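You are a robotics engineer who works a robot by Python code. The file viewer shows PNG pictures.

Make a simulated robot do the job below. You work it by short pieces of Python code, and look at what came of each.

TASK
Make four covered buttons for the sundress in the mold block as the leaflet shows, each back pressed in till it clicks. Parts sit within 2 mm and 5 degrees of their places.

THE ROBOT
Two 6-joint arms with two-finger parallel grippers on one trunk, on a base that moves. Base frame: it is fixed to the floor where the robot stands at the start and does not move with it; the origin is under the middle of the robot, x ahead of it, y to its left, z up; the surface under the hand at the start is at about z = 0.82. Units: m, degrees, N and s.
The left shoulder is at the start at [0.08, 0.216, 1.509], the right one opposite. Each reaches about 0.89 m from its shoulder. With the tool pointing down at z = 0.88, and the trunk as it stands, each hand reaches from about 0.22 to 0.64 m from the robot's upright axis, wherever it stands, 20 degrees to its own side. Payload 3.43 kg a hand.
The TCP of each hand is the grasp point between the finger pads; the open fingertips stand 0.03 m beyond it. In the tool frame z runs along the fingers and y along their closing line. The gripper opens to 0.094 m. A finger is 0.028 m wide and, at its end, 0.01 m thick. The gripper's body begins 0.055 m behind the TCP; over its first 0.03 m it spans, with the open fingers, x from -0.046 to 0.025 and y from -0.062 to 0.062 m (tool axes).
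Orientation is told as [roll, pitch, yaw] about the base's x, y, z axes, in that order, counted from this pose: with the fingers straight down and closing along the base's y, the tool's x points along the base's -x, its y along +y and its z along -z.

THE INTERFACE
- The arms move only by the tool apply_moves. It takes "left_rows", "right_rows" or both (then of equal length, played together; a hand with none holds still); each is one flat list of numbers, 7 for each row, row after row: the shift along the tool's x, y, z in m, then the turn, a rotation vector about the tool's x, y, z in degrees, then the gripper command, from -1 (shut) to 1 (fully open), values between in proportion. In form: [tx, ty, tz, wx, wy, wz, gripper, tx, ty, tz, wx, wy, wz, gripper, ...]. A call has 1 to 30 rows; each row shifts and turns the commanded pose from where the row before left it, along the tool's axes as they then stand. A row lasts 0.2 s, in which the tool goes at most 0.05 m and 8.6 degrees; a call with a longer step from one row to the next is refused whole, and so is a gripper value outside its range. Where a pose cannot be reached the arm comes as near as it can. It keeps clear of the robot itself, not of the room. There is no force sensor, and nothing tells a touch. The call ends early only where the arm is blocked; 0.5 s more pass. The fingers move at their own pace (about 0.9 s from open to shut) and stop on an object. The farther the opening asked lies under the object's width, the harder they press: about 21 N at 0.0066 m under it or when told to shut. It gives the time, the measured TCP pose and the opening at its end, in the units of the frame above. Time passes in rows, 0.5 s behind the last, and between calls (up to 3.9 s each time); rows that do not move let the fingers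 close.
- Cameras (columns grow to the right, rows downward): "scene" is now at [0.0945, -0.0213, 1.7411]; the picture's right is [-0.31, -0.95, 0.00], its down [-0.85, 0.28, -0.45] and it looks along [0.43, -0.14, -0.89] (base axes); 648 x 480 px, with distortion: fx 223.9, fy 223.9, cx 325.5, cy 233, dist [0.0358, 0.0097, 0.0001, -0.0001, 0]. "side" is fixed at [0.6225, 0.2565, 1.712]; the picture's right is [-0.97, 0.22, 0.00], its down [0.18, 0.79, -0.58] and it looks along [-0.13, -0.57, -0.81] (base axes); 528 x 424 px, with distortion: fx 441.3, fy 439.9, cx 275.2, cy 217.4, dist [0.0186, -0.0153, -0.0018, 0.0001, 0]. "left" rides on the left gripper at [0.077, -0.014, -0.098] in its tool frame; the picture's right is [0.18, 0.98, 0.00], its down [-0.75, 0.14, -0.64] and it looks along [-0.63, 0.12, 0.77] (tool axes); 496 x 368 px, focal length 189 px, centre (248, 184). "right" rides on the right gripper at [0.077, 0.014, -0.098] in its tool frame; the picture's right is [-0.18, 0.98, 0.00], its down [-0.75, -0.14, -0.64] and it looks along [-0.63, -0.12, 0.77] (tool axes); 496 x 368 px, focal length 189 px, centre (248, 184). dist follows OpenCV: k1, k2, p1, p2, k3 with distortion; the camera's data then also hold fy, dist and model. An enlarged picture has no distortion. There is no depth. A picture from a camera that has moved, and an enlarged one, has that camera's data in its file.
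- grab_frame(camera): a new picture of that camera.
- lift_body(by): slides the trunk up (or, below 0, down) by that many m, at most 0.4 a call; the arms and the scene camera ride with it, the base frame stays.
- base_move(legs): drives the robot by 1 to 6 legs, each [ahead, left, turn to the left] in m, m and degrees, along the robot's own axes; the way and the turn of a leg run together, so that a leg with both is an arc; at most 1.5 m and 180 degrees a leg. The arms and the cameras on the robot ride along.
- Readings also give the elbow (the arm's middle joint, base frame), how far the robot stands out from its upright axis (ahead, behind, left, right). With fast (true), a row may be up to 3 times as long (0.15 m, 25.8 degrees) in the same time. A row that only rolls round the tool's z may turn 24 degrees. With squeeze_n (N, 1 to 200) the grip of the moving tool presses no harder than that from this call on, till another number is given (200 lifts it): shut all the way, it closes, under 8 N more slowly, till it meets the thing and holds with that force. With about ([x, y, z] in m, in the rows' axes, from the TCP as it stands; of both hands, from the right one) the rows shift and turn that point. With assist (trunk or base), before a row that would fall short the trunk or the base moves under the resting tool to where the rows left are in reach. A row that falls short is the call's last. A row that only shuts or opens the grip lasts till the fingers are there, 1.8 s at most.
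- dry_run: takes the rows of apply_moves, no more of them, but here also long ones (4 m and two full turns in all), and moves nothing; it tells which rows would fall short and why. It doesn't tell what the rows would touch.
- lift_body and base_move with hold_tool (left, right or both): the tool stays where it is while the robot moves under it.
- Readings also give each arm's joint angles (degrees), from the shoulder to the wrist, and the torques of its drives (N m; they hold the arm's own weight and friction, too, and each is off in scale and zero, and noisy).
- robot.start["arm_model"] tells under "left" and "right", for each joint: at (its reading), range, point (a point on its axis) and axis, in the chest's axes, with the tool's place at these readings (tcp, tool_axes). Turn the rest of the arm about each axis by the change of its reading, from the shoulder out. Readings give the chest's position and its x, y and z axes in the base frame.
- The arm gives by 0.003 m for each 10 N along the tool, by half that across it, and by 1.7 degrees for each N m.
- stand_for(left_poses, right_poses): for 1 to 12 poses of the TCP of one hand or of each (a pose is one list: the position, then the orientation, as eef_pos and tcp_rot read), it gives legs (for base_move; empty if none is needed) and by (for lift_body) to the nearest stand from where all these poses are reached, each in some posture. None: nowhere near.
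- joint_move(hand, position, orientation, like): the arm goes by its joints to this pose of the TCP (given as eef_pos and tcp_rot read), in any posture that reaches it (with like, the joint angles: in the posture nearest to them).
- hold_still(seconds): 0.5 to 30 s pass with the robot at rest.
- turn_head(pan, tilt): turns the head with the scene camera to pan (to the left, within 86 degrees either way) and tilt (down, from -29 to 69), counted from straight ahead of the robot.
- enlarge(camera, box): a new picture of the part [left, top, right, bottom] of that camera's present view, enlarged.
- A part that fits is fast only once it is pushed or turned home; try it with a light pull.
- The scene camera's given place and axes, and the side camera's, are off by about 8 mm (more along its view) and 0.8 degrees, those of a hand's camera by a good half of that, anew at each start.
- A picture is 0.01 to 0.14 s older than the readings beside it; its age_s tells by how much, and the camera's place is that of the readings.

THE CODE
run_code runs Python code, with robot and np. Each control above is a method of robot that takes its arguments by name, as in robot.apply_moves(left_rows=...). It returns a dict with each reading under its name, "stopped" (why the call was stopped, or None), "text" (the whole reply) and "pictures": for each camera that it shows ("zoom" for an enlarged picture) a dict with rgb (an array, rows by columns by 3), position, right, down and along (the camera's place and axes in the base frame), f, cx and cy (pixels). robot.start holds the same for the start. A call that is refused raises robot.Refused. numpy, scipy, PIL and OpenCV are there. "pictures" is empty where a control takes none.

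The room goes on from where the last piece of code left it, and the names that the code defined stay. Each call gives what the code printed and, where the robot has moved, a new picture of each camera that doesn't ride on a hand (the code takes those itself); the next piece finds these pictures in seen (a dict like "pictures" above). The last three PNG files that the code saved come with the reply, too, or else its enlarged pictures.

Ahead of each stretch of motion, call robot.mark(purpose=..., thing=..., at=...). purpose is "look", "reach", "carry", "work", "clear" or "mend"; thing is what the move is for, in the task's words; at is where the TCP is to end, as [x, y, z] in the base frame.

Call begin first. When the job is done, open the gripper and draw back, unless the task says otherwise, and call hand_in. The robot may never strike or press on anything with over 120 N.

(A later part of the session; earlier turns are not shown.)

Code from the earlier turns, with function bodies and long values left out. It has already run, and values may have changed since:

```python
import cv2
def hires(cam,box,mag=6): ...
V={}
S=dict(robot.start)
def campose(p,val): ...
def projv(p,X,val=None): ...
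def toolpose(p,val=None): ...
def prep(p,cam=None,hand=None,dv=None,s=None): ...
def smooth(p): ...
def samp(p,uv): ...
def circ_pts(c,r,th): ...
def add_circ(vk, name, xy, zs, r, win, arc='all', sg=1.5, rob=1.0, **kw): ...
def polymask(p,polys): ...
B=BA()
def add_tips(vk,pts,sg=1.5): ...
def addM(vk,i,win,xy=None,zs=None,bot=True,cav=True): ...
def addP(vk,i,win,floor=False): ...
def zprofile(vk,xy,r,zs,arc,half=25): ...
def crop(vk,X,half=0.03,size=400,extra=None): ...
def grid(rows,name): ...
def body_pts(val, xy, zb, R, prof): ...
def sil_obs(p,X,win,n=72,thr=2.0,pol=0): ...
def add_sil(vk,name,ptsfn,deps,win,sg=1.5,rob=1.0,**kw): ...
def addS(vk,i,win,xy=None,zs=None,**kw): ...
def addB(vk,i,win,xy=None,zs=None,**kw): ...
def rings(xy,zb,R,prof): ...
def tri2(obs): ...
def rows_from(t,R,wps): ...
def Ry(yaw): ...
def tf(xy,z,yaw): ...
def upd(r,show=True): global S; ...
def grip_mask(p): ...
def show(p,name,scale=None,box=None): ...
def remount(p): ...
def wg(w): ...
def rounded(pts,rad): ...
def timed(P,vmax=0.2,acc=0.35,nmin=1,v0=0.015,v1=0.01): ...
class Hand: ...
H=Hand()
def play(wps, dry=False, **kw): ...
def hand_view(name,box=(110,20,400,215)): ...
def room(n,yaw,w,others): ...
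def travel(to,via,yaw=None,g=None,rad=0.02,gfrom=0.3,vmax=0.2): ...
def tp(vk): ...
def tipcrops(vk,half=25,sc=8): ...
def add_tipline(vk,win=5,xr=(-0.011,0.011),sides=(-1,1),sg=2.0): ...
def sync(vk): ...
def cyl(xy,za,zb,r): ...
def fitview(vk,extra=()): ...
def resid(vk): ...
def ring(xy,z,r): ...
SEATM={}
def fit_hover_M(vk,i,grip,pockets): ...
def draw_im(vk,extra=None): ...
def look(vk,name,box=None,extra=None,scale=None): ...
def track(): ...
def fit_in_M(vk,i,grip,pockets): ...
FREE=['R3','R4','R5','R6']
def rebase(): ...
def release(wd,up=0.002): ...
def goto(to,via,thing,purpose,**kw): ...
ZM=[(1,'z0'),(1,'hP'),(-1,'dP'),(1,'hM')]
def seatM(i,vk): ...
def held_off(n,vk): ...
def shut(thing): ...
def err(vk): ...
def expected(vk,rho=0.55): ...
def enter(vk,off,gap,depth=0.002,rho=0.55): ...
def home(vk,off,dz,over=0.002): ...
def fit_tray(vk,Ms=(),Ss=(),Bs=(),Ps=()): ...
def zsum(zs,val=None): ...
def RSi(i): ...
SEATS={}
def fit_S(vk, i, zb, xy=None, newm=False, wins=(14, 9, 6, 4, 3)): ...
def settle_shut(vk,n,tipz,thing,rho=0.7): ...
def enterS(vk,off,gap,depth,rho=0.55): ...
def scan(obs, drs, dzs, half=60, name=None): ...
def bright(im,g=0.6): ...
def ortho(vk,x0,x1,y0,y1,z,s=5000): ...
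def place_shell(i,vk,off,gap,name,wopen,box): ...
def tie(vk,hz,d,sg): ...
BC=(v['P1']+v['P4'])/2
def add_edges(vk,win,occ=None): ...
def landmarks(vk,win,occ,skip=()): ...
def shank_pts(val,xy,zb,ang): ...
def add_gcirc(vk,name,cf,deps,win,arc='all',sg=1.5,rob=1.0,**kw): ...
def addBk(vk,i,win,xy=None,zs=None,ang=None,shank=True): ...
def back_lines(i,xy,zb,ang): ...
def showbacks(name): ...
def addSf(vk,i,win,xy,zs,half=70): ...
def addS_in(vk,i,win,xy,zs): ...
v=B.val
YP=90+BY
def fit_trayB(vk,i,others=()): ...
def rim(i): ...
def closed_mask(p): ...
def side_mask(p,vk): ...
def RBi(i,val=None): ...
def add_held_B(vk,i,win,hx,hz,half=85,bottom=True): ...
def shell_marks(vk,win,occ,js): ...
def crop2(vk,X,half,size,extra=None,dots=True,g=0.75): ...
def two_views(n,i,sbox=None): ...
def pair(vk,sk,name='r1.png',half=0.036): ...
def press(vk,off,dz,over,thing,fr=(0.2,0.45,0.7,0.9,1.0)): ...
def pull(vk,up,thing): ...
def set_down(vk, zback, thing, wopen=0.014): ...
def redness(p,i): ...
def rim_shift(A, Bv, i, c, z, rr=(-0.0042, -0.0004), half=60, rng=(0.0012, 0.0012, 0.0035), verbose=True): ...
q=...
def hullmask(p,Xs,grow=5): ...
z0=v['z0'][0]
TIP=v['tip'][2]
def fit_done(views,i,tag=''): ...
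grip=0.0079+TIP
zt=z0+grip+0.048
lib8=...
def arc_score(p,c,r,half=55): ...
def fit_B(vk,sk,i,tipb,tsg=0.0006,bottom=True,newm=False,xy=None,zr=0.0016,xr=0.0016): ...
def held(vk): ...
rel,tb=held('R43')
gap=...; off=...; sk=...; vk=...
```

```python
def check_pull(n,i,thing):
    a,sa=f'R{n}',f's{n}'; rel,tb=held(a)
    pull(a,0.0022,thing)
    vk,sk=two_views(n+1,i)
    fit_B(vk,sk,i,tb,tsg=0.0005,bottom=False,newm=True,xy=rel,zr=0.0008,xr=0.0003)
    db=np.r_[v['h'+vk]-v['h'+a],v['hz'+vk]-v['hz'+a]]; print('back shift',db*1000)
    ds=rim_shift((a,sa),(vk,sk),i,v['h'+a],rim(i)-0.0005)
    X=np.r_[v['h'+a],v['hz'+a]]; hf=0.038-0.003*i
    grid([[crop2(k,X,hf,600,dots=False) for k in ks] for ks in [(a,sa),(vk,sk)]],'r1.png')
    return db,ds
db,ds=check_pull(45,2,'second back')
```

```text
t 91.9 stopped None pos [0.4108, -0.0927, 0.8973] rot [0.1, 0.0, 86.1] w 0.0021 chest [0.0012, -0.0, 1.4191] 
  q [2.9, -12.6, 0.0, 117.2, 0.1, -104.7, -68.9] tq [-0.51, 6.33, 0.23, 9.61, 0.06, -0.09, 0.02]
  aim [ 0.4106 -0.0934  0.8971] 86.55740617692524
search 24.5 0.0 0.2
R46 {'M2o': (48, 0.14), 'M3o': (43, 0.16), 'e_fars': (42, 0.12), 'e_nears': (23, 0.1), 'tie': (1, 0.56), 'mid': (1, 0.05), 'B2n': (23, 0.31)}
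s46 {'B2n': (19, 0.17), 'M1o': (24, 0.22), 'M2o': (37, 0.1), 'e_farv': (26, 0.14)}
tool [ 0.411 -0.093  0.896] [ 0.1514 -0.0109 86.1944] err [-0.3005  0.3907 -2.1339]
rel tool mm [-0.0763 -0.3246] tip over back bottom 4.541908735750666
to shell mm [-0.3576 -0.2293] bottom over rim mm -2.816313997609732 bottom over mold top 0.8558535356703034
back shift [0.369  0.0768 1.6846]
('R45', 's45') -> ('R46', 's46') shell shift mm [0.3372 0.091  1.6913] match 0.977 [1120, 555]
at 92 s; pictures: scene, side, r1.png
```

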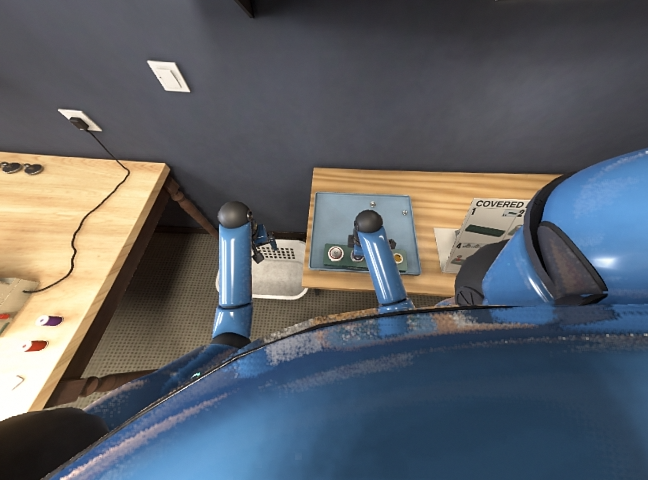

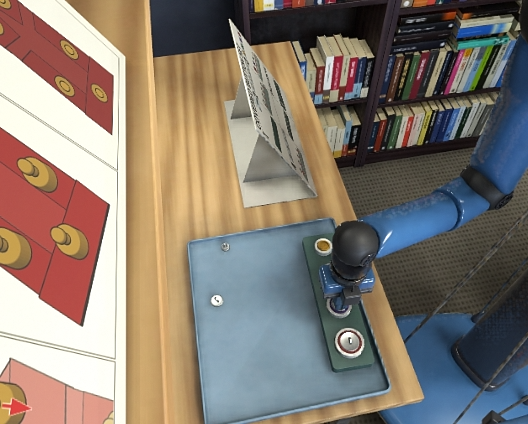

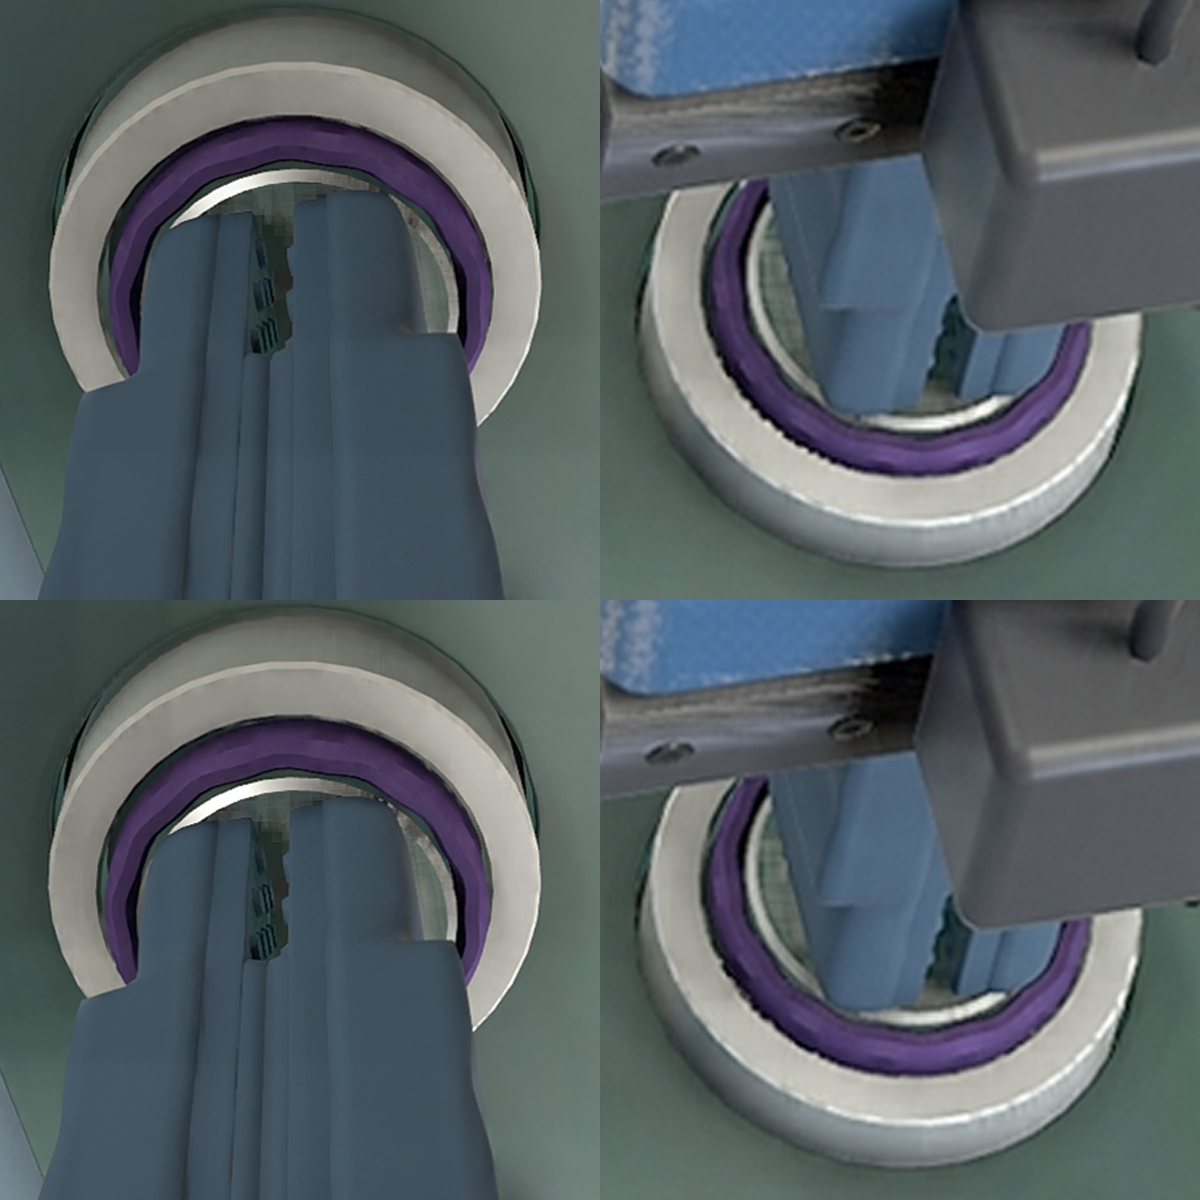

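```python
def set_down(vk,zback,thing,wopen=0.014,rise=0.0003):
    expected(vk); a=tp(vk)[0]; dz=B.val['hz'+vk][0]-zback; tgt=np.r_[a[:2],a[2]-dz]
    robot.mark(purpose='carry',thing=thing,at=tgt.tolist())
    play([(tgt-[0,0,0.0002],H.yaw,-1),(tgt-[0,0,0.0015],H.yaw,-1)])
    robot.mark(purpose='clear',thing=thing,at=tgt.tolist())
    play([(tgt+[0,0,rise],H.yaw,wg(wopen)),(tgt+[0,0,rise],H.yaw,wg(wopen))])
set_down('R46',zsum(ZM)-0.0004,'second back')
rebase(); z0=v['z0'][0]; TIP=v['tip'][2]
goto(np.r_[v['B3'],z0+0.0082+TIP],(z0+0.088,z0+0.070),'third back','reach',yaw=float(np.degrees(v['aB3'][0])),rad=0.012)
p=hand_view('R47',(120,20,420,225))
fit_trayB('R47',3)
look('R47','r1.png',scale=0.6)
V['sd10']=prep(hires('side',[300,230,385,375])); V['sc10']=prep(hires('scene',[300,230,400,280]),dv='dsc10')
X=np.r_[v['P2'],zsum(ZM)]
grid([[crop2(k,X,0.036,750,dots=False,g=1) for k in ('sd10','sc10')]],'r2.png')
```

```text
t 92.5 stopped None pos [0.4117, -0.0927, 0.894] rot [0.0, -0.1, 86.1] w 0.0021 chest [0.0009, -0.0001, 1.4194] 
  q [2.9, -12.7, 0.0, 116.9, 0.1, -104.2, -68.9] tq [-0.68, 2.66, 0.17, 7.85, 0.11, -0.17, 0.12]
  aim [ 0.411  -0.093   0.8932] 86.55740617692524
t 93.2 stopped None pos [0.4085, -0.0921, 0.8957] rot [-0.2, -0.2, 86.2] w 0.0143 chest [0.0009, -0.0001, 1.4192] 
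  q [2.8, -12.9, 0.0, 117.3, 0.0, -104.2, -68.8] tq [-0.34, 5.86, 0.14, 9.55, 0.07, -0.14, 0.03]
  aim [ 0.411 -0.093  0.895] 86.55740617692524
t 95.8 stopped None pos [0.6611, -0.1736, 0.8673] rot [-0.2, -0.1, 125.5] w 0.0143 chest [0.001, -0.0001, 1.4193] 
  q [20.1, 26.3, 0.0, 63.4, 0.1, -89.6, -125.4] tq [-0.68, 20.91, 0.48, 10.5, 0.01, 0.03, 0.11]
  aim [ 0.6606 -0.1732  0.8666] 125.50391113847115
{'B3n': (5, 0.37), 'B3s': (35, 0.63), 'tl-1': (20, 0.43)}
tool [ 0.6617 -0.1737  0.8666] [ -0.1602  -0.039  125.5148] err [ 0.3833 -0.5781 -0.9266] tip over floor 8.328414514378268 offset [-1.0617  0.5153]
at 96 s; pictures: scene, side, r1.png, r2.png
```

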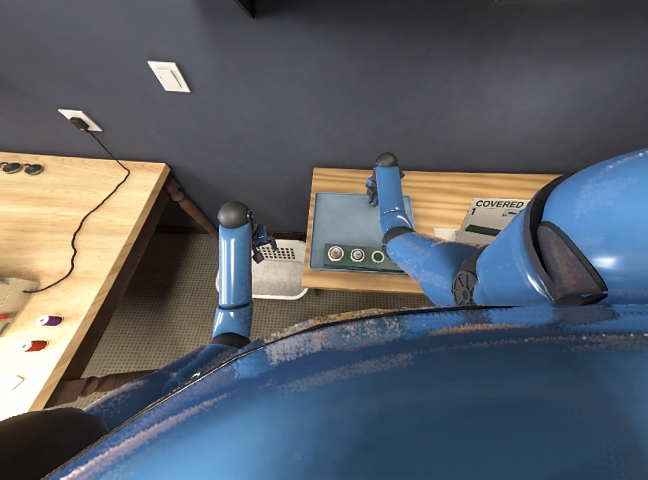

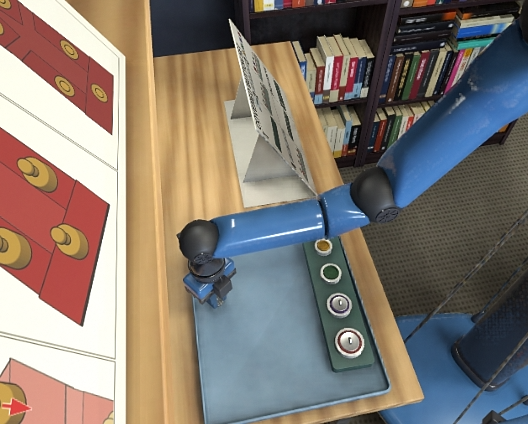

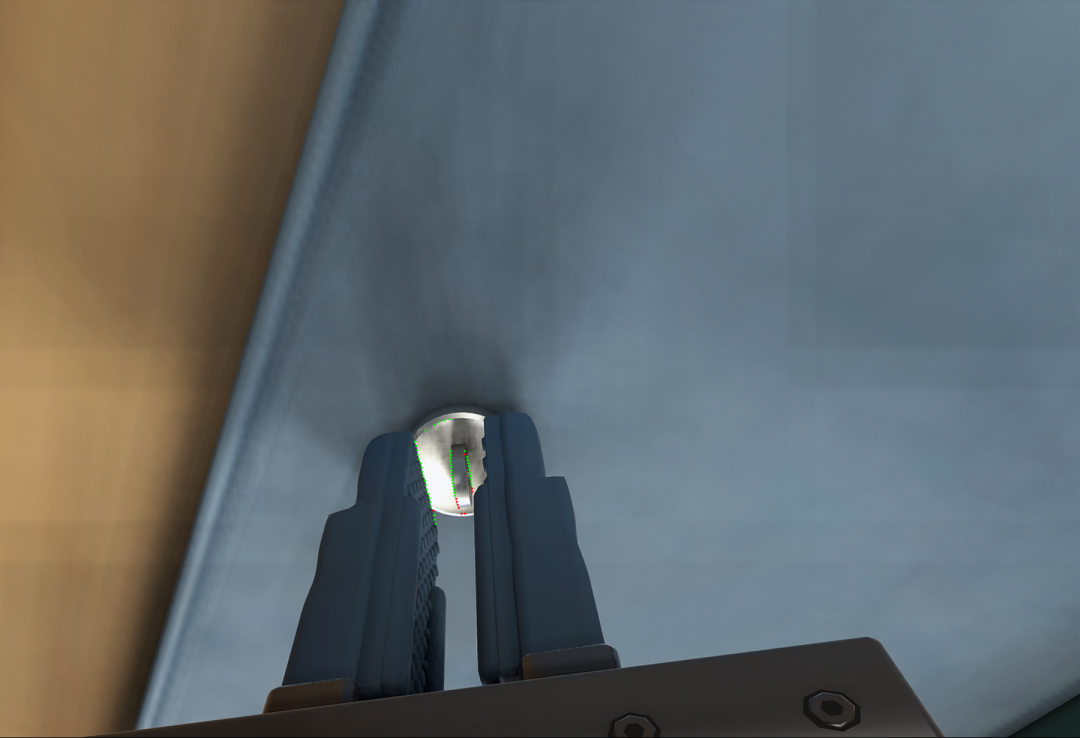

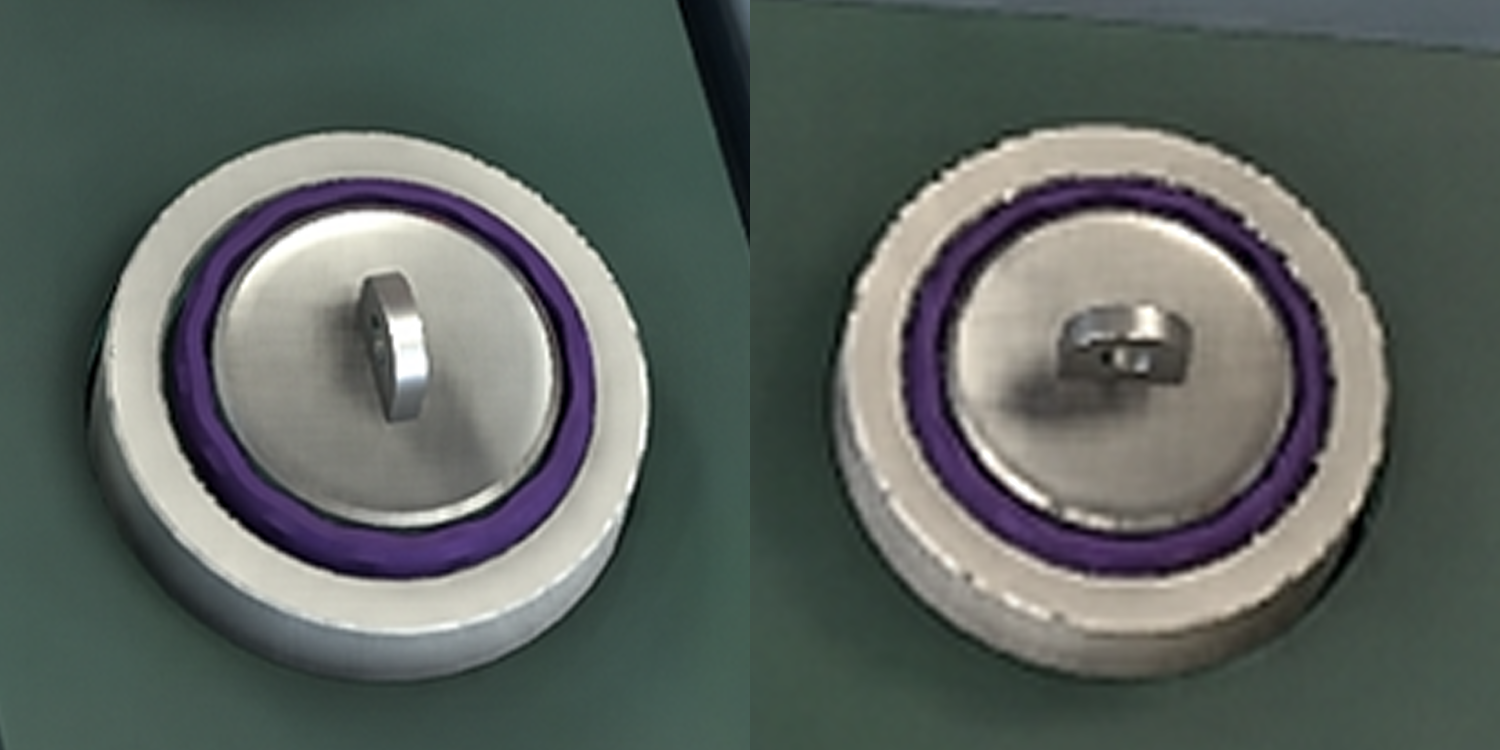

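```python
def slit_mask(p):
    # fingers at a 14 mm opening, drawn once on R41's crop
    if 'SLIT' not in globals():
        global SLIT
        p0=V['R41']; X=np.r_[v['hR39'],v['hzR39']]; c=projv(p0,X); tc,Rcm=campose(p0,v); sc=750/(2*p0['f']/((X-tc)@Rcm[:,2])*0.036)
        SLIT=[((a-375)/sc+c)/6+[150,20] for a in q]
    l=248-p['cx']/6; t=184-p['cy']/6; grip_mask(p); old=p['mask'].copy(); polymask(p,[(a-[l,t])*6 for a in SLIT]); y0=int((SLIT[0][:,1].max()-t)*6)-25; p['mask'][y0:]|=old[y0:]; p['gm']=p['mask'].copy()
def fit_trayB(vk,i,sk=None):
    p=V[vk]; v=B.val; slit_mask(p); dv=p['dv']; v[dv][:]=0
    for k in [k for k in B.terms if k[0]==vk]: B.terms.pop(k)
    t,R=toolpose(p); c=np.r_[v[f'B{i}'],v['z0'][0]]; res=[]
    for dx in np.arange(-0.003,0.003,0.0001):
        for dy in np.arange(-0.002,0.0021,0.0002):
            d=dx*R[:,0]+dy*R[:,1]
            res.append((arc_score(p,c+d+[0,0,v['bk'][2]-v['bk'][1]],RBi(i),40)+arc_score(p,c+d+[0,0,v['bb'][1]],RBi(i),40)*0.5,dx,dy))
    s,dx,dy=max(res); print('search',s,dx*1000,dy*1000); v[dv][:3]=-(dx*R[:,0]+dy*R[:,1])
    for win in (4,3,2.5):
        addBk(vk,i,win); fitview(vk)
    B.solve(iters=3)
    if vk not in FREE: FREE.append(vk)
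    t,e=tp(vk); print(resid(vk)); print('tool',t,e,'err',err(vk)*1000,'tip over floor',(t[2]-B.val['tip'][2]-B.val['z0'][0])*1000,'offset',(B.val[f'B{i}']-t[:2])*1000)
fit_trayB('R47',3)
V['s47']=prep(hires('side',[175,265,261,335]))
X=np.r_[v['B3'],z0+0.004]; L=back_lines(3,v['B3'],v['z0'][0],v['aB3'][0])
grid([[crop2('R47',X,0.022,750,extra=L[1:]),crop2('s47',X,0.03,750,extra=L[1:2])]],'r1.png')
```

```text
search 15.38503 1.3999999999999924 -0.5999999999999994
{'B3n': (13, 0.15), 'B3s': (42, 0.94)}
tool [ 0.6612 -0.1729  0.8672] [ -0.1628  -0.0436 125.5156] err [-0.1616  0.2533 -0.3971] tip over floor 8.888047805562959 offset [-0.4531 -0.3379]
at 96 s; pictures: r1.png
```

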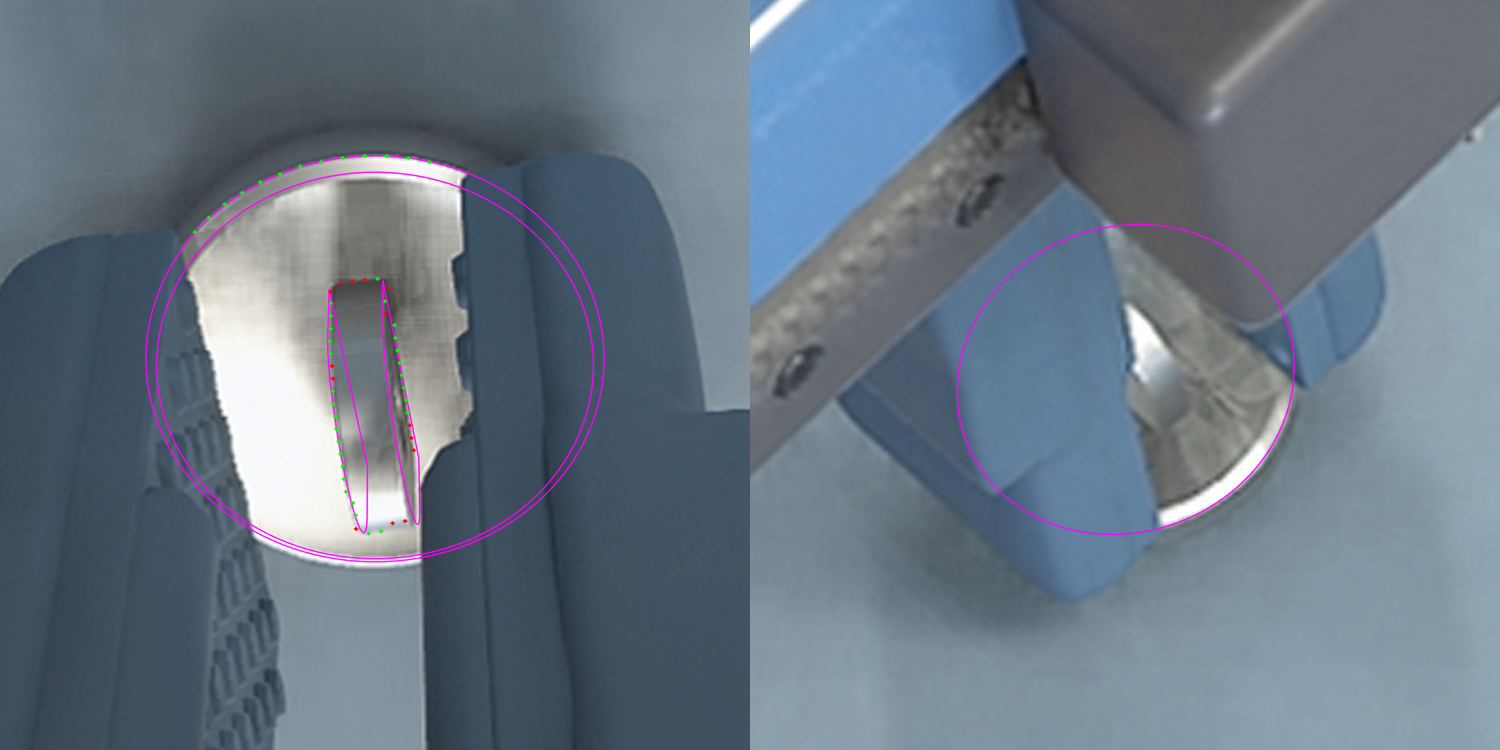

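```python
def scene_reg(k,js):
    V[k]['piv']=np.r_[BC,0.85]; B.sig[V[k]['dv']][:]=[0.003]*3+[0.002]*3
    for win in (8,6,4,3):
        for j in js: add_circ(k,f'M{j}o',SEATM[j][0],ZM,f'roM{j}',win,pol=-1)
        add_edges(k,win); fitview(k)
scene_reg('sc10',(1,2,3)); fit_done(['sd10','sc10'],2)
rebase(); shut('third back')
assert 0.0005<S['right_gripper_width']<0.005
grip=0.0082+TIP; zt=z0+grip+0.048
goto(np.r_[v[SEATS[3][0]],rim(3)+grip+0.003],(zt-0.010,zt),'third back','carry',rad=0.012,yaw=YP)
vk,sk=two_views(48,3); FREE.append(vk)
off,gap=fit_B(vk,sk,3,0.0082,tsg=0.0008); pair(vk,sk,half=0.028)
```

```text
2 mold in pocket [0.0147 0.4899] shell in mold [-0.2835  0.0826] depth [-4.795] back in shell [-0.2551  0.0552] back z [-0.1431] angle to block [1.6657]
t 96.3 stopped None pos [0.6597, -0.1734, 0.8679] rot [-0.2, -0.1, 125.5] w 0.0021 chest [0.0009, -0.0, 1.4193] 
  q [20.1, 26.1, 0.0, 63.7, 0.1, -89.8, -125.4] tq [-0.31, 21.57, 0.0, 8.9, 0.03, 0.13, 0.06]
  aim [ 0.6607 -0.1732  0.8666] 125.50391113847115
t 99.0 stopped None pos [0.4063, -0.1686, 0.9058] rot [-0.2, 0.1, 86.4] w 0.002 chest [0.0014, -0.0001, 1.4193] 
  q [18.9, -15.4, 0.0, 121.2, 0.0, -105.5, -85.1] tq [-0.69, 5.1, 0.11, 9.9, 0.03, -0.1, 0.06]
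  aim [ 0.4056 -0.1696  0.9055] 86.55740617692524
search 41.7 0.1 -1.0
R48 {'M2o': (9, 0.28), 'M3o': (48, 0.12), 'M4o': (50, 0.24), 'e_fars': (43, 0.28), 'e_nears': (34, 0.23), 'tie': (1, 0.33), 'mid': (1, 0.09), 'B3n': (13, 0.24), 'B3b': (23, 0.35)}
s48 {'B3n': (5, 0.09), 'B3b': (23, 0.19), 'M2o': (36, 0.11), 'M3o': (49, 0.16), 'e_farv': (32, 0.12)}
tool [ 0.4058 -0.1685  0.9055] [-0.2304  0.059  86.3872] err [-0.5421  1.0185 -1.0376]
rel tool mm [ 0.0714 -0.3304] tip over back bottom 8.53364179556715
to shell mm [-0.2063 -0.737 ] bottom over rim mm 2.64696881677029 bottom over mold top 6.392261729187942
at 99 s; pictures: scene, side, r1.png
```

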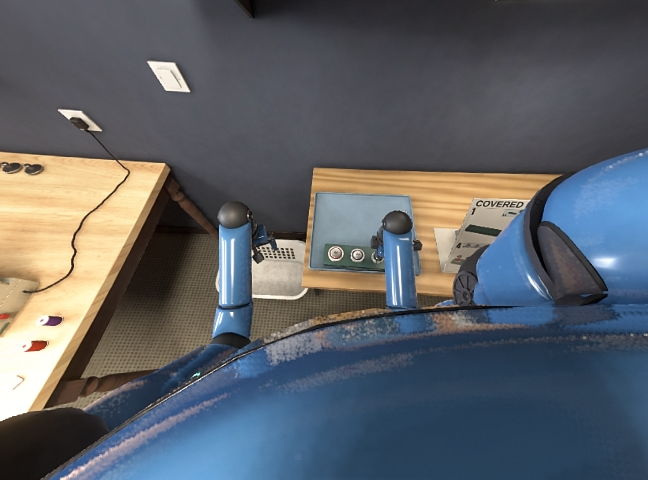

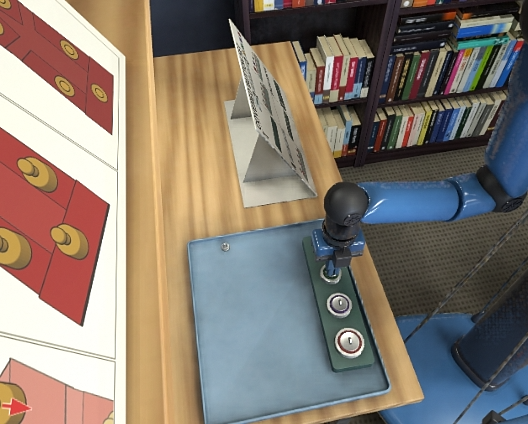

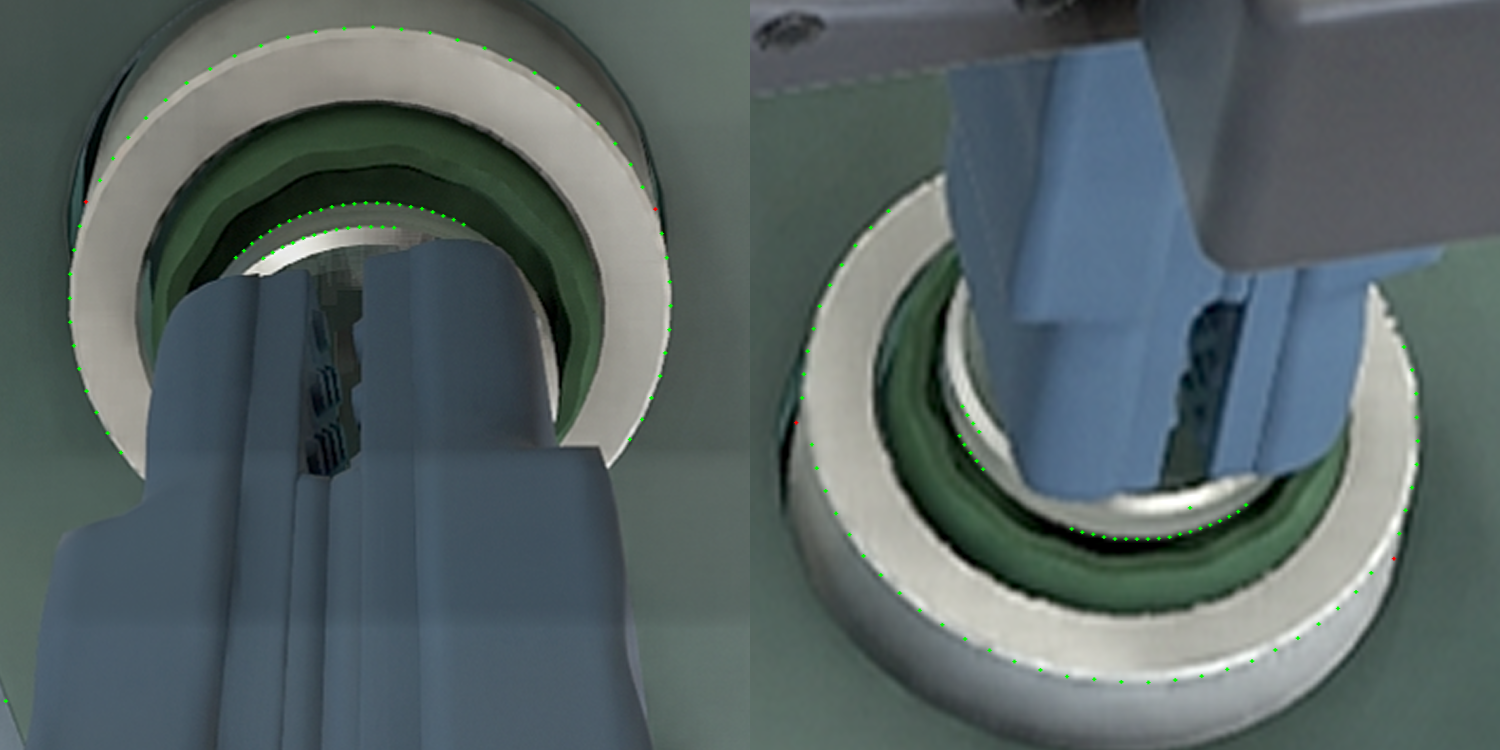

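```python
rel,tb=held('R48')
enterS('R48',off,gap,0.0022)
vk,sk=two_views(49,3)
off,gap=fit_B(vk,sk,3,tb,tsg=0.0003,bottom=False,newm=True,xy=rel,zr=0.0006,xr=0.0004)
if gap<-0.0012:
    press(vk,off*0.7,0.0044+gap,0.009,'third back')
    vk,sk=two_views(50,3)
    off,gap=fit_B(vk,sk,3,tb-0.0018,tsg=0.002,bottom=False,newm=True,xy=rel,zr=0.0016,xr=0.0003)
pair(vk,sk,half=0.028)
```

```text
t 100.2 stopped None pos [0.4055, -0.1694, 0.9008] rot [-0.3, 0.1, 86.4] w 0.002 chest [0.001, -0.0001, 1.4193] 
  q [19.3, -15.6, 0.0, 120.5, 0.0, -104.6, -85.5] tq [-0.87, 4.8, -0.12, 9.61, 0.03, 0.03, 0.07]
  aim [ 0.4055 -0.1692  0.9006] 86.55740617692524
search 15.5 -0.3 -0.6
R49 {'M3o': (47, 0.12), 'M4o': (53, 0.2), 'e_fars': (43, 0.32), 'e_nears': (25, 0.35), 'tie': (1, 0.04), 'mid': (1, 0.09), 'B3n': (15, 0.24)}
s49 {'B3n': (5, 0.17), 'M2o': (36, 0.11), 'M3o': (48, 0.17), 'e_farv': (31, 0.15)}
tool [ 0.4053 -0.1701  0.9008] [-0.2569  0.0706 86.4156] err [-0.8494 -0.3334 -0.8467]
rel tool mm [ 0.0646 -0.3287] tip over back bottom 8.569837509321054
to shell mm [0.2484 0.8891] bottom over rim mm -2.071242221103664 bottom over mold top 1.6766707907531764
t 101.4 stopped None pos [0.4052, -0.1701, 0.8966] rot [-0.5, 0.0, 86.4] w 0.0027 chest [-0.0003, 0.0011, 1.4201] 
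  q [19.1, -15.6, 0.0, 119.4, 0.0, -103.4, -85.2] tq [-0.41, 0.26, -0.16, 2.66, 0.18, 0.35, 0.02]
  aim [ 0.4055 -0.1695  0.8895] 86.55740617692524
search 3.6 0.3 0.2
R50 {'M3o': (46, 0.15), 'M4o': (51, 0.21), 'e_fars': (43, 0.09), 'e_nears': (25, 0.17), 'tie': (1, 0.11), 'mid': (1, 0.0), 'B3n': (8, 0.61)}
s50 {'M2o': (36, 0.12), 'M3o': (45, 0.28), 'e_farv': (30, 0.14)}
tool [ 0.4059 -0.169   0.8957] [-0.4779  0.0544 86.4009] err [-0.3373  0.2972  5.2927]
rel tool mm [-0.0341 -0.5653] tip over back bottom 6.6259167033784205
to shell mm [-0.2654  0.0178] bottom over rim mm -5.236616917398185 bottom over mold top -1.483096173432008
at 101 s; pictures: scene, side, r1.png
```

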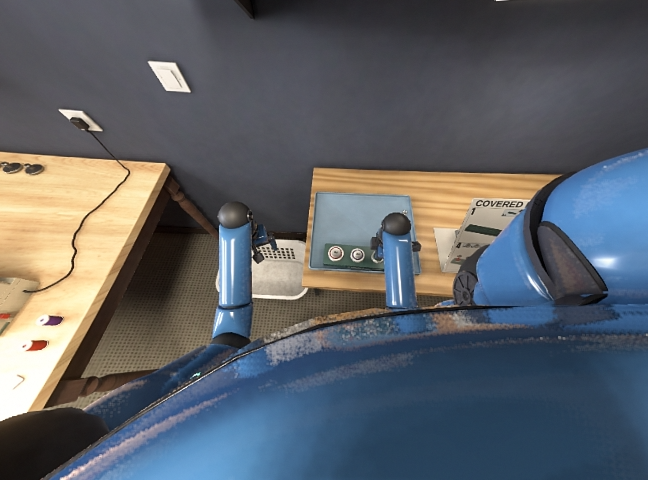

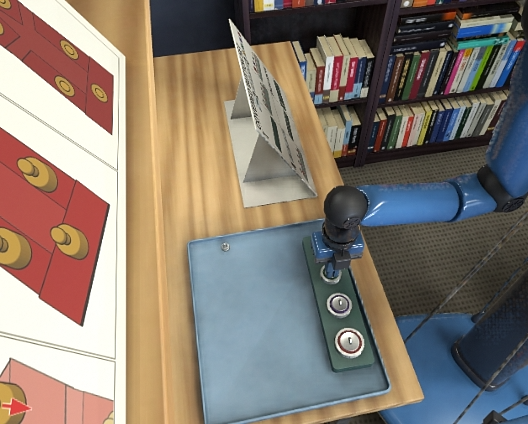

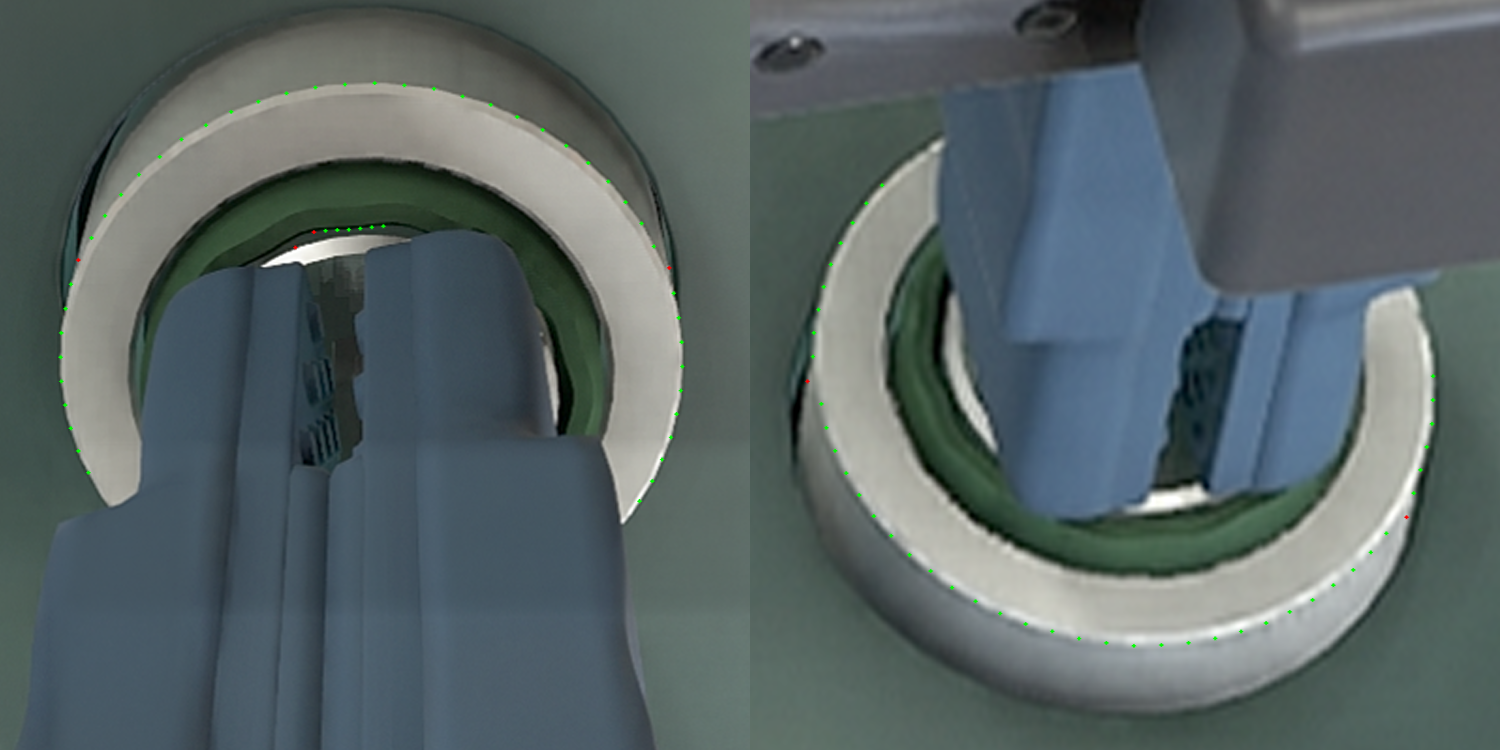

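```python
B.terms.pop(('R50','B3n')); B.terms.pop(('R50','tie')); v['hzR50'][0]=zsum(ZM)-0.0008; v['hR50'][:]=tp('R50')[0][:2]+rel
def pose_only(vk,sk,i):
    t,R=toolpose(V[vk])
    for win in (12,8,5,3,3): landmarks(vk,win,[cyl(t[:2],rim(i)-0.004,rim(i)+0.003,RSi(i))]); fitview(vk)
    side_mask(V[sk],vk); B.solve(iters=2); print(vk,resid(vk),tp(vk),'err',err(vk)*1000)
def check_pull2(n,i,thing):
    a,sa=f'R{n}',f's{n}'
    pull(a,0.0024,thing)
    vk,sk=two_views(n+1,i); pose_only(vk,sk,i)
    dt=tp(vk)[0]-tp(a)[0]; print('hand shift',dt*1000)
    ds=rim_shift((a,sa),(vk,sk),i,v['h'+a],rim(i)-0.0005,half=85)
    X=np.r_[v['h'+a],v['hz'+a]]; hf=0.036-0.003*i
    grid([[crop2(k,X,hf,600,dots=False) for k in ks] for ks in [(a,sa),(vk,sk)]],'r1.png')
    return dt,ds
dt,ds=check_pull2(50,3,'third back')
```

```text
t 102.4 stopped None pos [0.4052, -0.1684, 0.899] rot [-0.3, 0.1, 86.5] w 0.0022 chest [-0.0004, -0.001, 1.4202] 
  q [19.0, -15.6, 0.0, 120.0, 0.0, -104.1, -85.2] tq [-0.23, 3.97, 0.22, 10.21, 0.03, -0.11, 0.01]
  aim [ 0.4056 -0.1693  0.8981] 86.55740617692524
R51 {'M3o': (47, 0.19), 'M4o': (51, 0.26), 'e_fars': (43, 0.19), 'e_nears': (23, 0.17)} (array([ 0.4061, -0.1689,  0.8977]), array([-0.3071,  0.0581, 86.4342])) err [-0.1514  0.4134 -1.4034]
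hand shift [0.181  0.116  1.9861]
Traceback (most recent call last):
  File "code76", line 16, in <module>
    dt,ds=check_pull2(50,3,'third back')
          ~~~~~~~~~~~^^^^^^^^^^^^^^^^^^^
  File "code76", line 12, in check_pull2
    ds=rim_shift((a,sa),(vk,sk),i,v['h'+a],rim(i)-0.0005,half=85)
  File "code65", line 13, in rim_shift
    X=X[ok]; Ia=samp(pa,projv(pa,X)[None])[0]; Ia=Ia-Ia.mean(0); data.append((pb,X,Ia/np.linalg.norm(Ia)))
                ~~~~^^^^^^^^^^^^^^^^^^^^^^
cv2.error: OpenCV(4.12.0) /io/opencv/modules/imgproc/src/imgwarp.cpp:1703: error: (-215:Assertion failed) !_map1.empty() in function 'remap'
at 102 s; pictures: scene, side, 980_zoom.png, 981_zoom.png, 982_zoom.png
```

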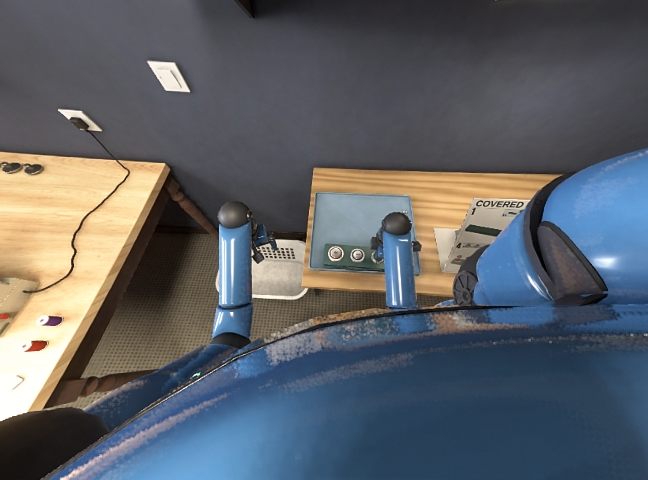

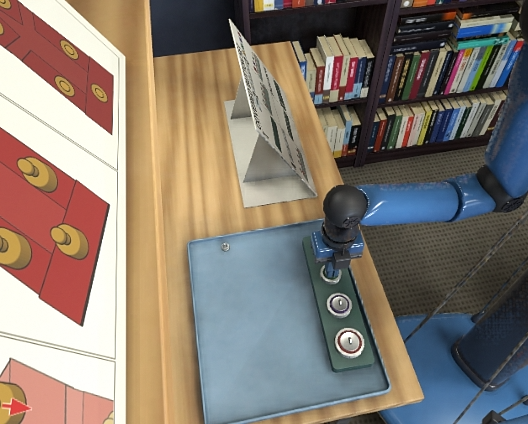

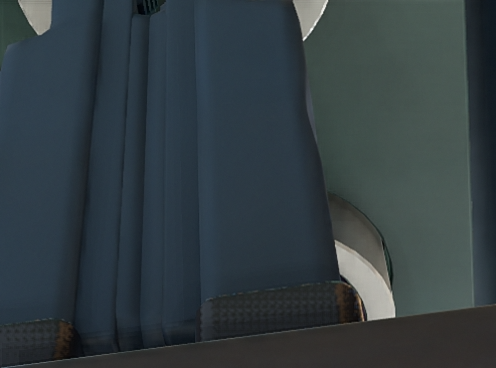

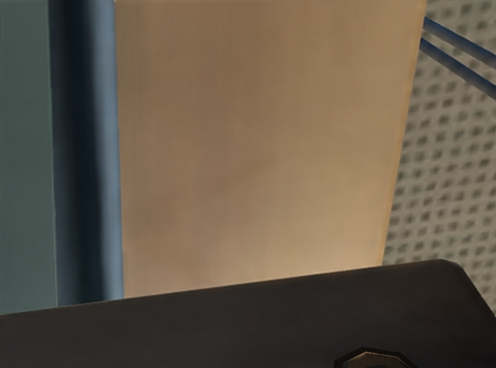

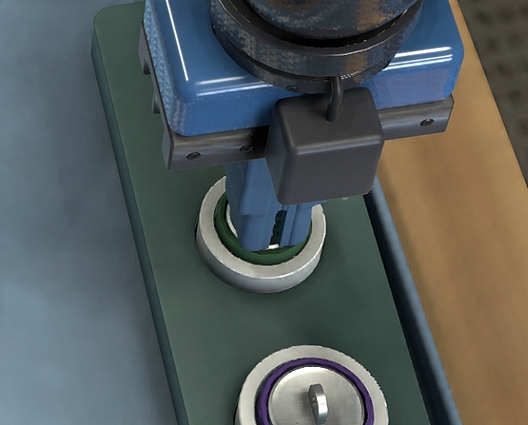

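```python
def side_mask(p,vk):
    t,R=toolpose(V[vk]); w=V[vk]['w']/2
    bx=lambda xs,ys,zs: t+np.array([(x,y,z) for x in xs for y in ys for z in zs])@R.T
    Xs=[np.vstack([bx((-0.0138,0.0138),(s*w,s*(w+0.006)),(0.0302,0.005)),bx((-0.012,0.012),(s*w,s*(w+0.0105)),(0.028,0.005))]) for s in(-1,1)]+[bx((-0.014,0.014),(s*w,s*(w+0.014)),(0.008,-0.06)) for s in(-1,1)]
    Xs+=[bx((-0.025,0.025),(-0.063,0.063),(-0.054,-0.13)),bx((-0.05,-0.02),(-0.019,0.019),(-0.062,-0.12)),bx((-0.045,0.045),(-0.045,0.045),(-0.12,-0.26))]
    p['mask']=hullmask(p,Xs,0); p['gm']=p['mask'].copy()
import inspect
def rim_shift(A,Bv,i,c,z,dr=(-0.0033,-0.0006),half=85,rng=(0.0012,0.0012,0.0035)):
    R=0.023-0.003*(i-1); data=[]
    for ka,kb in zip(A,Bv):
        pa,pb=V[ka],V[kb]; t,_=campose(pa,B.val); a0=np.arctan2(t[1]-c[1],t[0]-c[0]); th=a0+np.radians(np.linspace(-half,half,150))
        X=np.vstack([circ_pts(np.r_[c,z],R+d,th) for d in np.linspace(*dr,12)])
        ua=projv(pa,X); ok=~cv2.dilate(pa['gm'].astype(np.uint8),np.ones((3,3),np.uint8))[ua[:,1].astype(int),ua[:,0].astype(int)].astype(bool)
        X=X[ok]
        if len(X)<30: continue
        Ia=samp(pa,projv(pa,X)[None])[0]; Ia=Ia-Ia.mean(0); data.append((pb,X,Ia/np.linalg.norm(Ia)))
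    def score(d):
        s=0
        for pb,X,Ia in data:
            Ib=samp(pb,projv(pb,X+d)[None])[0]; Ib=Ib-Ib.mean(0); s+=(Ia*Ib).sum()/np.linalg.norm(Ib)
        return s/len(data)
    best=max(((score(np.array(d)),d) for d in [(x,y,zz) for x in np.arange(-rng[0],rng[0]+1e-9,0.0003) for y in np.arange(-rng[1],rng[1]+1e-9,0.0003) for zz in np.arange(-0.0012,rng[2],0.0003)]))
    from scipy.optimize import minimize
    r=minimize(lambda d:-score(d/1000),np.array(best[1])*1000,method='Nelder-Mead',options=dict(initial_simplex=np.array(best[1])*1000+np.vstack([np.zeros(3),np.eye(3)*0.15]),xatol=0.01,fatol=1e-5))
    print(A,'->',Bv,'shell shift mm',r.x,'match',round(-r.fun,3),[len(d[1]) for d in data]); return r.x/1000
side_mask(V['s50'],'R50'); side_mask(V['s51'],'R51')
ds=rim_shift(('R50','s50'),('R51','s51'),3,v['hR50'],rim(3)-0.0005)
X=np.r_[v['hR50'],v['hzR50']]
grid([[crop2(k,X,0.027,600,dots=False) for k in ks] for ks in [('R50','s50'),('R51','s51')]],'r1.png')
```

```text
('R50', 's50') -> ('R51', 's51') shell shift mm [0.135  0.0593 2.3513] match 0.981 [799, 1057]
at 102 s; pictures: r1.png
```

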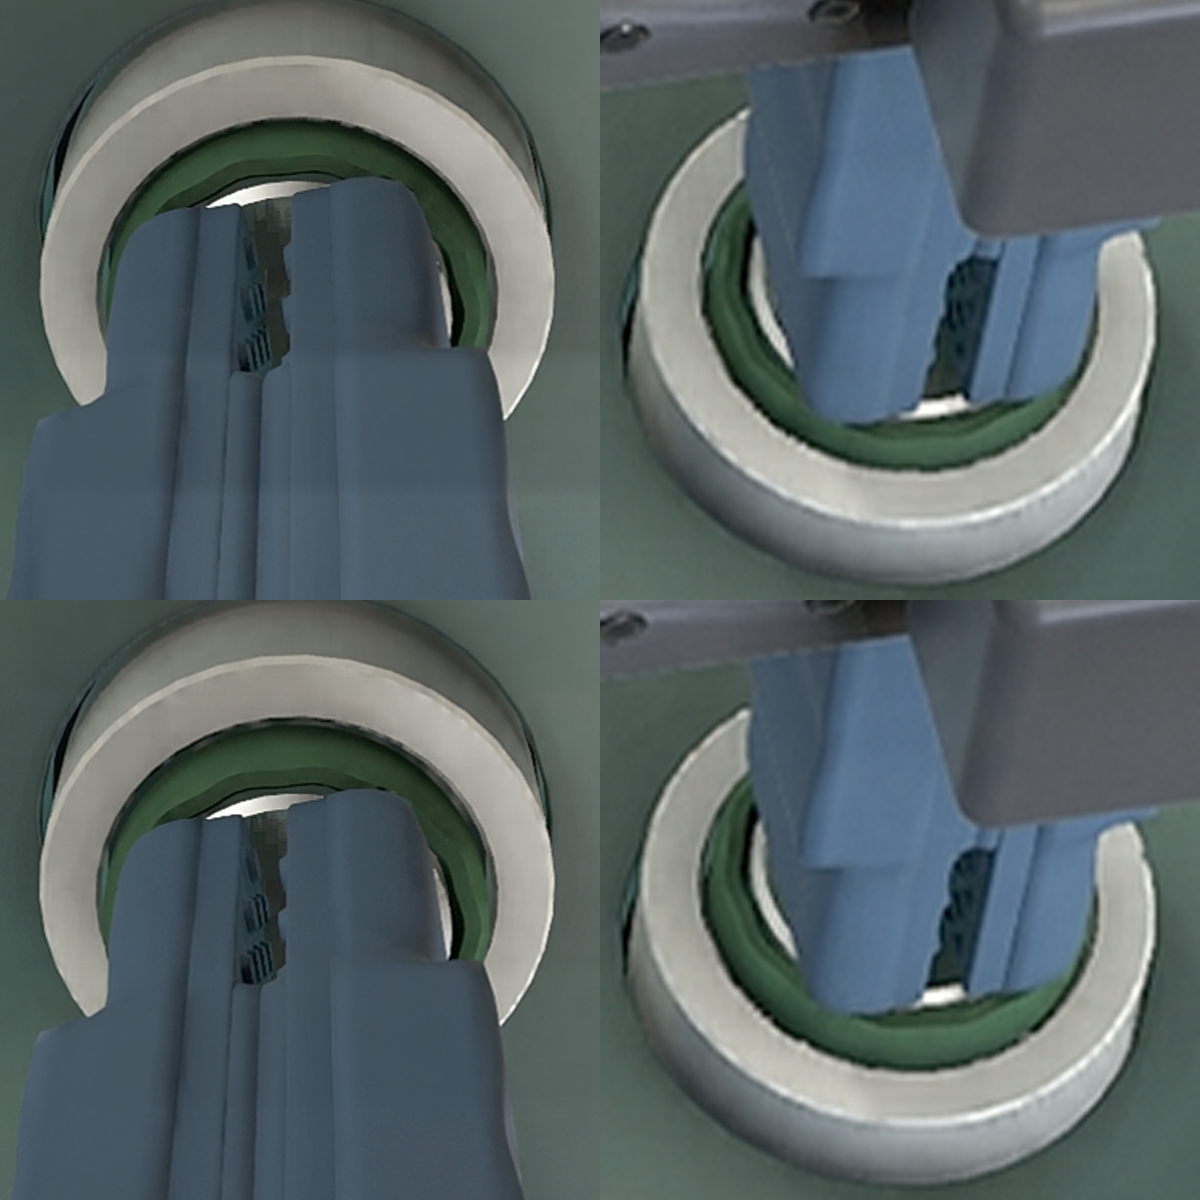

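```python
B.add('hzR51',v['hzR50'][0]+ds[2],0.001)
set_down('R51',zsum(ZM)-0.0004,'third back')
rebase(); z0=v['z0'][0]; TIP=v['tip'][2]
to=np.r_[v['B4'],z0+0.0084+TIP]; w=travel(to,(z0+0.088,z0+0.072),yaw=float(np.degrees(v['aB4'][0])),rad=0.012)
for x in w: print(x)
robot.mark(purpose='reach',thing='smallest back',at=to.tolist()); play(w)
p=hand_view('R52',(150,60,370,225))
fit_trayB('R52',4)
V['s52']=prep(hires('side',[185,212,271,282]))
X=np.r_[v['B4'],z0+0.004]; L=back_lines(4,v['B4'],v['z0'][0],v['aB4'][0])
grid([[crop2('R52',X,0.02,750,extra=L[1:]),crop2('s52',X,0.03,750,extra=L[1:2])]],'r1.png')
V['sd11']=prep(hires('side',[300,230,385,375])); V['sc11']=prep(hires('scene',[300,230,400,280]),dv='dsc11')
X=np.r_[v['P3'],zsum(ZM)]
grid([[crop2(k,X,0.032,600,dots=False,g=1) for k in ('sd11','sc11')]],'r2.png')
```

```text
t 103.0 stopped None pos [0.4063, -0.169, 0.8961] rot [-0.3, 0.1, 86.4] w 0.0022 chest [-0.0006, -0.0009, 1.4203] 
  q [19.0, -15.6, 0.0, 119.5, 0.0, -103.7, -85.2] tq [-0.83, 4.03, 0.26, 7.78, 0.06, 0.01, 0.08]
  aim [ 0.4061 -0.1689  0.8943] 86.55740617692524
t 103.8 stopped None pos [0.4064, -0.1689, 0.8958] rot [-0.3, 0.1, 86.4] w 0.0143 chest [-0.0002, -0.001, 1.4203] 
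  q [19.0, -15.6, 0.0, 119.5, 0.0, -103.7, -85.2] tq [-0.67, 3.86, 0.07, 10.01, 0.06, 0.01, 0.06]
  aim [ 0.4061 -0.1689  0.8961] 86.55740617692524
(array([ 0.4058, -0.1691,  0.9036]), 86.55740617692524, -0.7021276595744681)
(array([ 0.4147, -0.1748,  0.9145]), 78.27183677166539, -0.7021276595744681)
(array([ 0.4372, -0.1891,  0.9135]), 69.98626736640554, -0.7021276595744681)
(array([ 0.4651, -0.2068,  0.9115]), 61.700697961145686, -0.7021276595744681)
(array([ 0.4931, -0.2246,  0.9094]), 53.41512855588583, -0.7021276595744681)
(array([ 0.5211, -0.2424,  0.9073]), 45.12955915062598, -0.7021276595744681)
(array([ 0.5491, -0.2602,  0.9052]), 36.84398974536613, -0.7021276595744681)
(array([ 0.5767, -0.2777,  0.9032]), 28.55842034010628, -0.7021276595744681)
(array([ 0.6001, -0.2925,  0.9014]), 20.272850934846417, -0.7021276595744681)
(array([ 0.6179, -0.3038,  0.8967]), 11.987281529586568, -0.7021276595744681)
(array([ 0.6212, -0.3059,  0.8817]), 3.7017121243267184, -0.7021276595744681)
(array([ 0.6212, -0.3059,  0.8713]), 3.7017121243267184, -0.7021276595744681)
(array([ 0.6212, -0.3059,  0.8667]), 3.7017121243267184, -0.7021276595744681)
t 106.9 stopped None pos [0.6201, -0.3067, 0.8681] rot [0.1, 0.0, 3.4] w 0.0143 chest [-0.0001, -0.0011, 1.4203] 
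  q [35.9, 22.0, 0.0, 70.4, 0.2, -92.4, -19.1] tq [-0.69, 19.27, -0.38, 9.79, 0.08, -0.11, -0.01]
  aim [ 0.6212 -0.3059  0.8667] 3.7017121243267184
search 13.39817 -0.4000000000000045 -0.19999999999999923
{'B4n': (14, 0.12), 'B4s': (43, 0.29)}
tool [ 0.6205 -0.3057  0.8681] [0.1631 0.0412 3.3757] err [-1.3435  0.1784  0.3273] tip over floor 9.74765222716012 offset [ 0.6667 -0.1953]
at 107 s; pictures: scene, side, r1.png, r2.png
```

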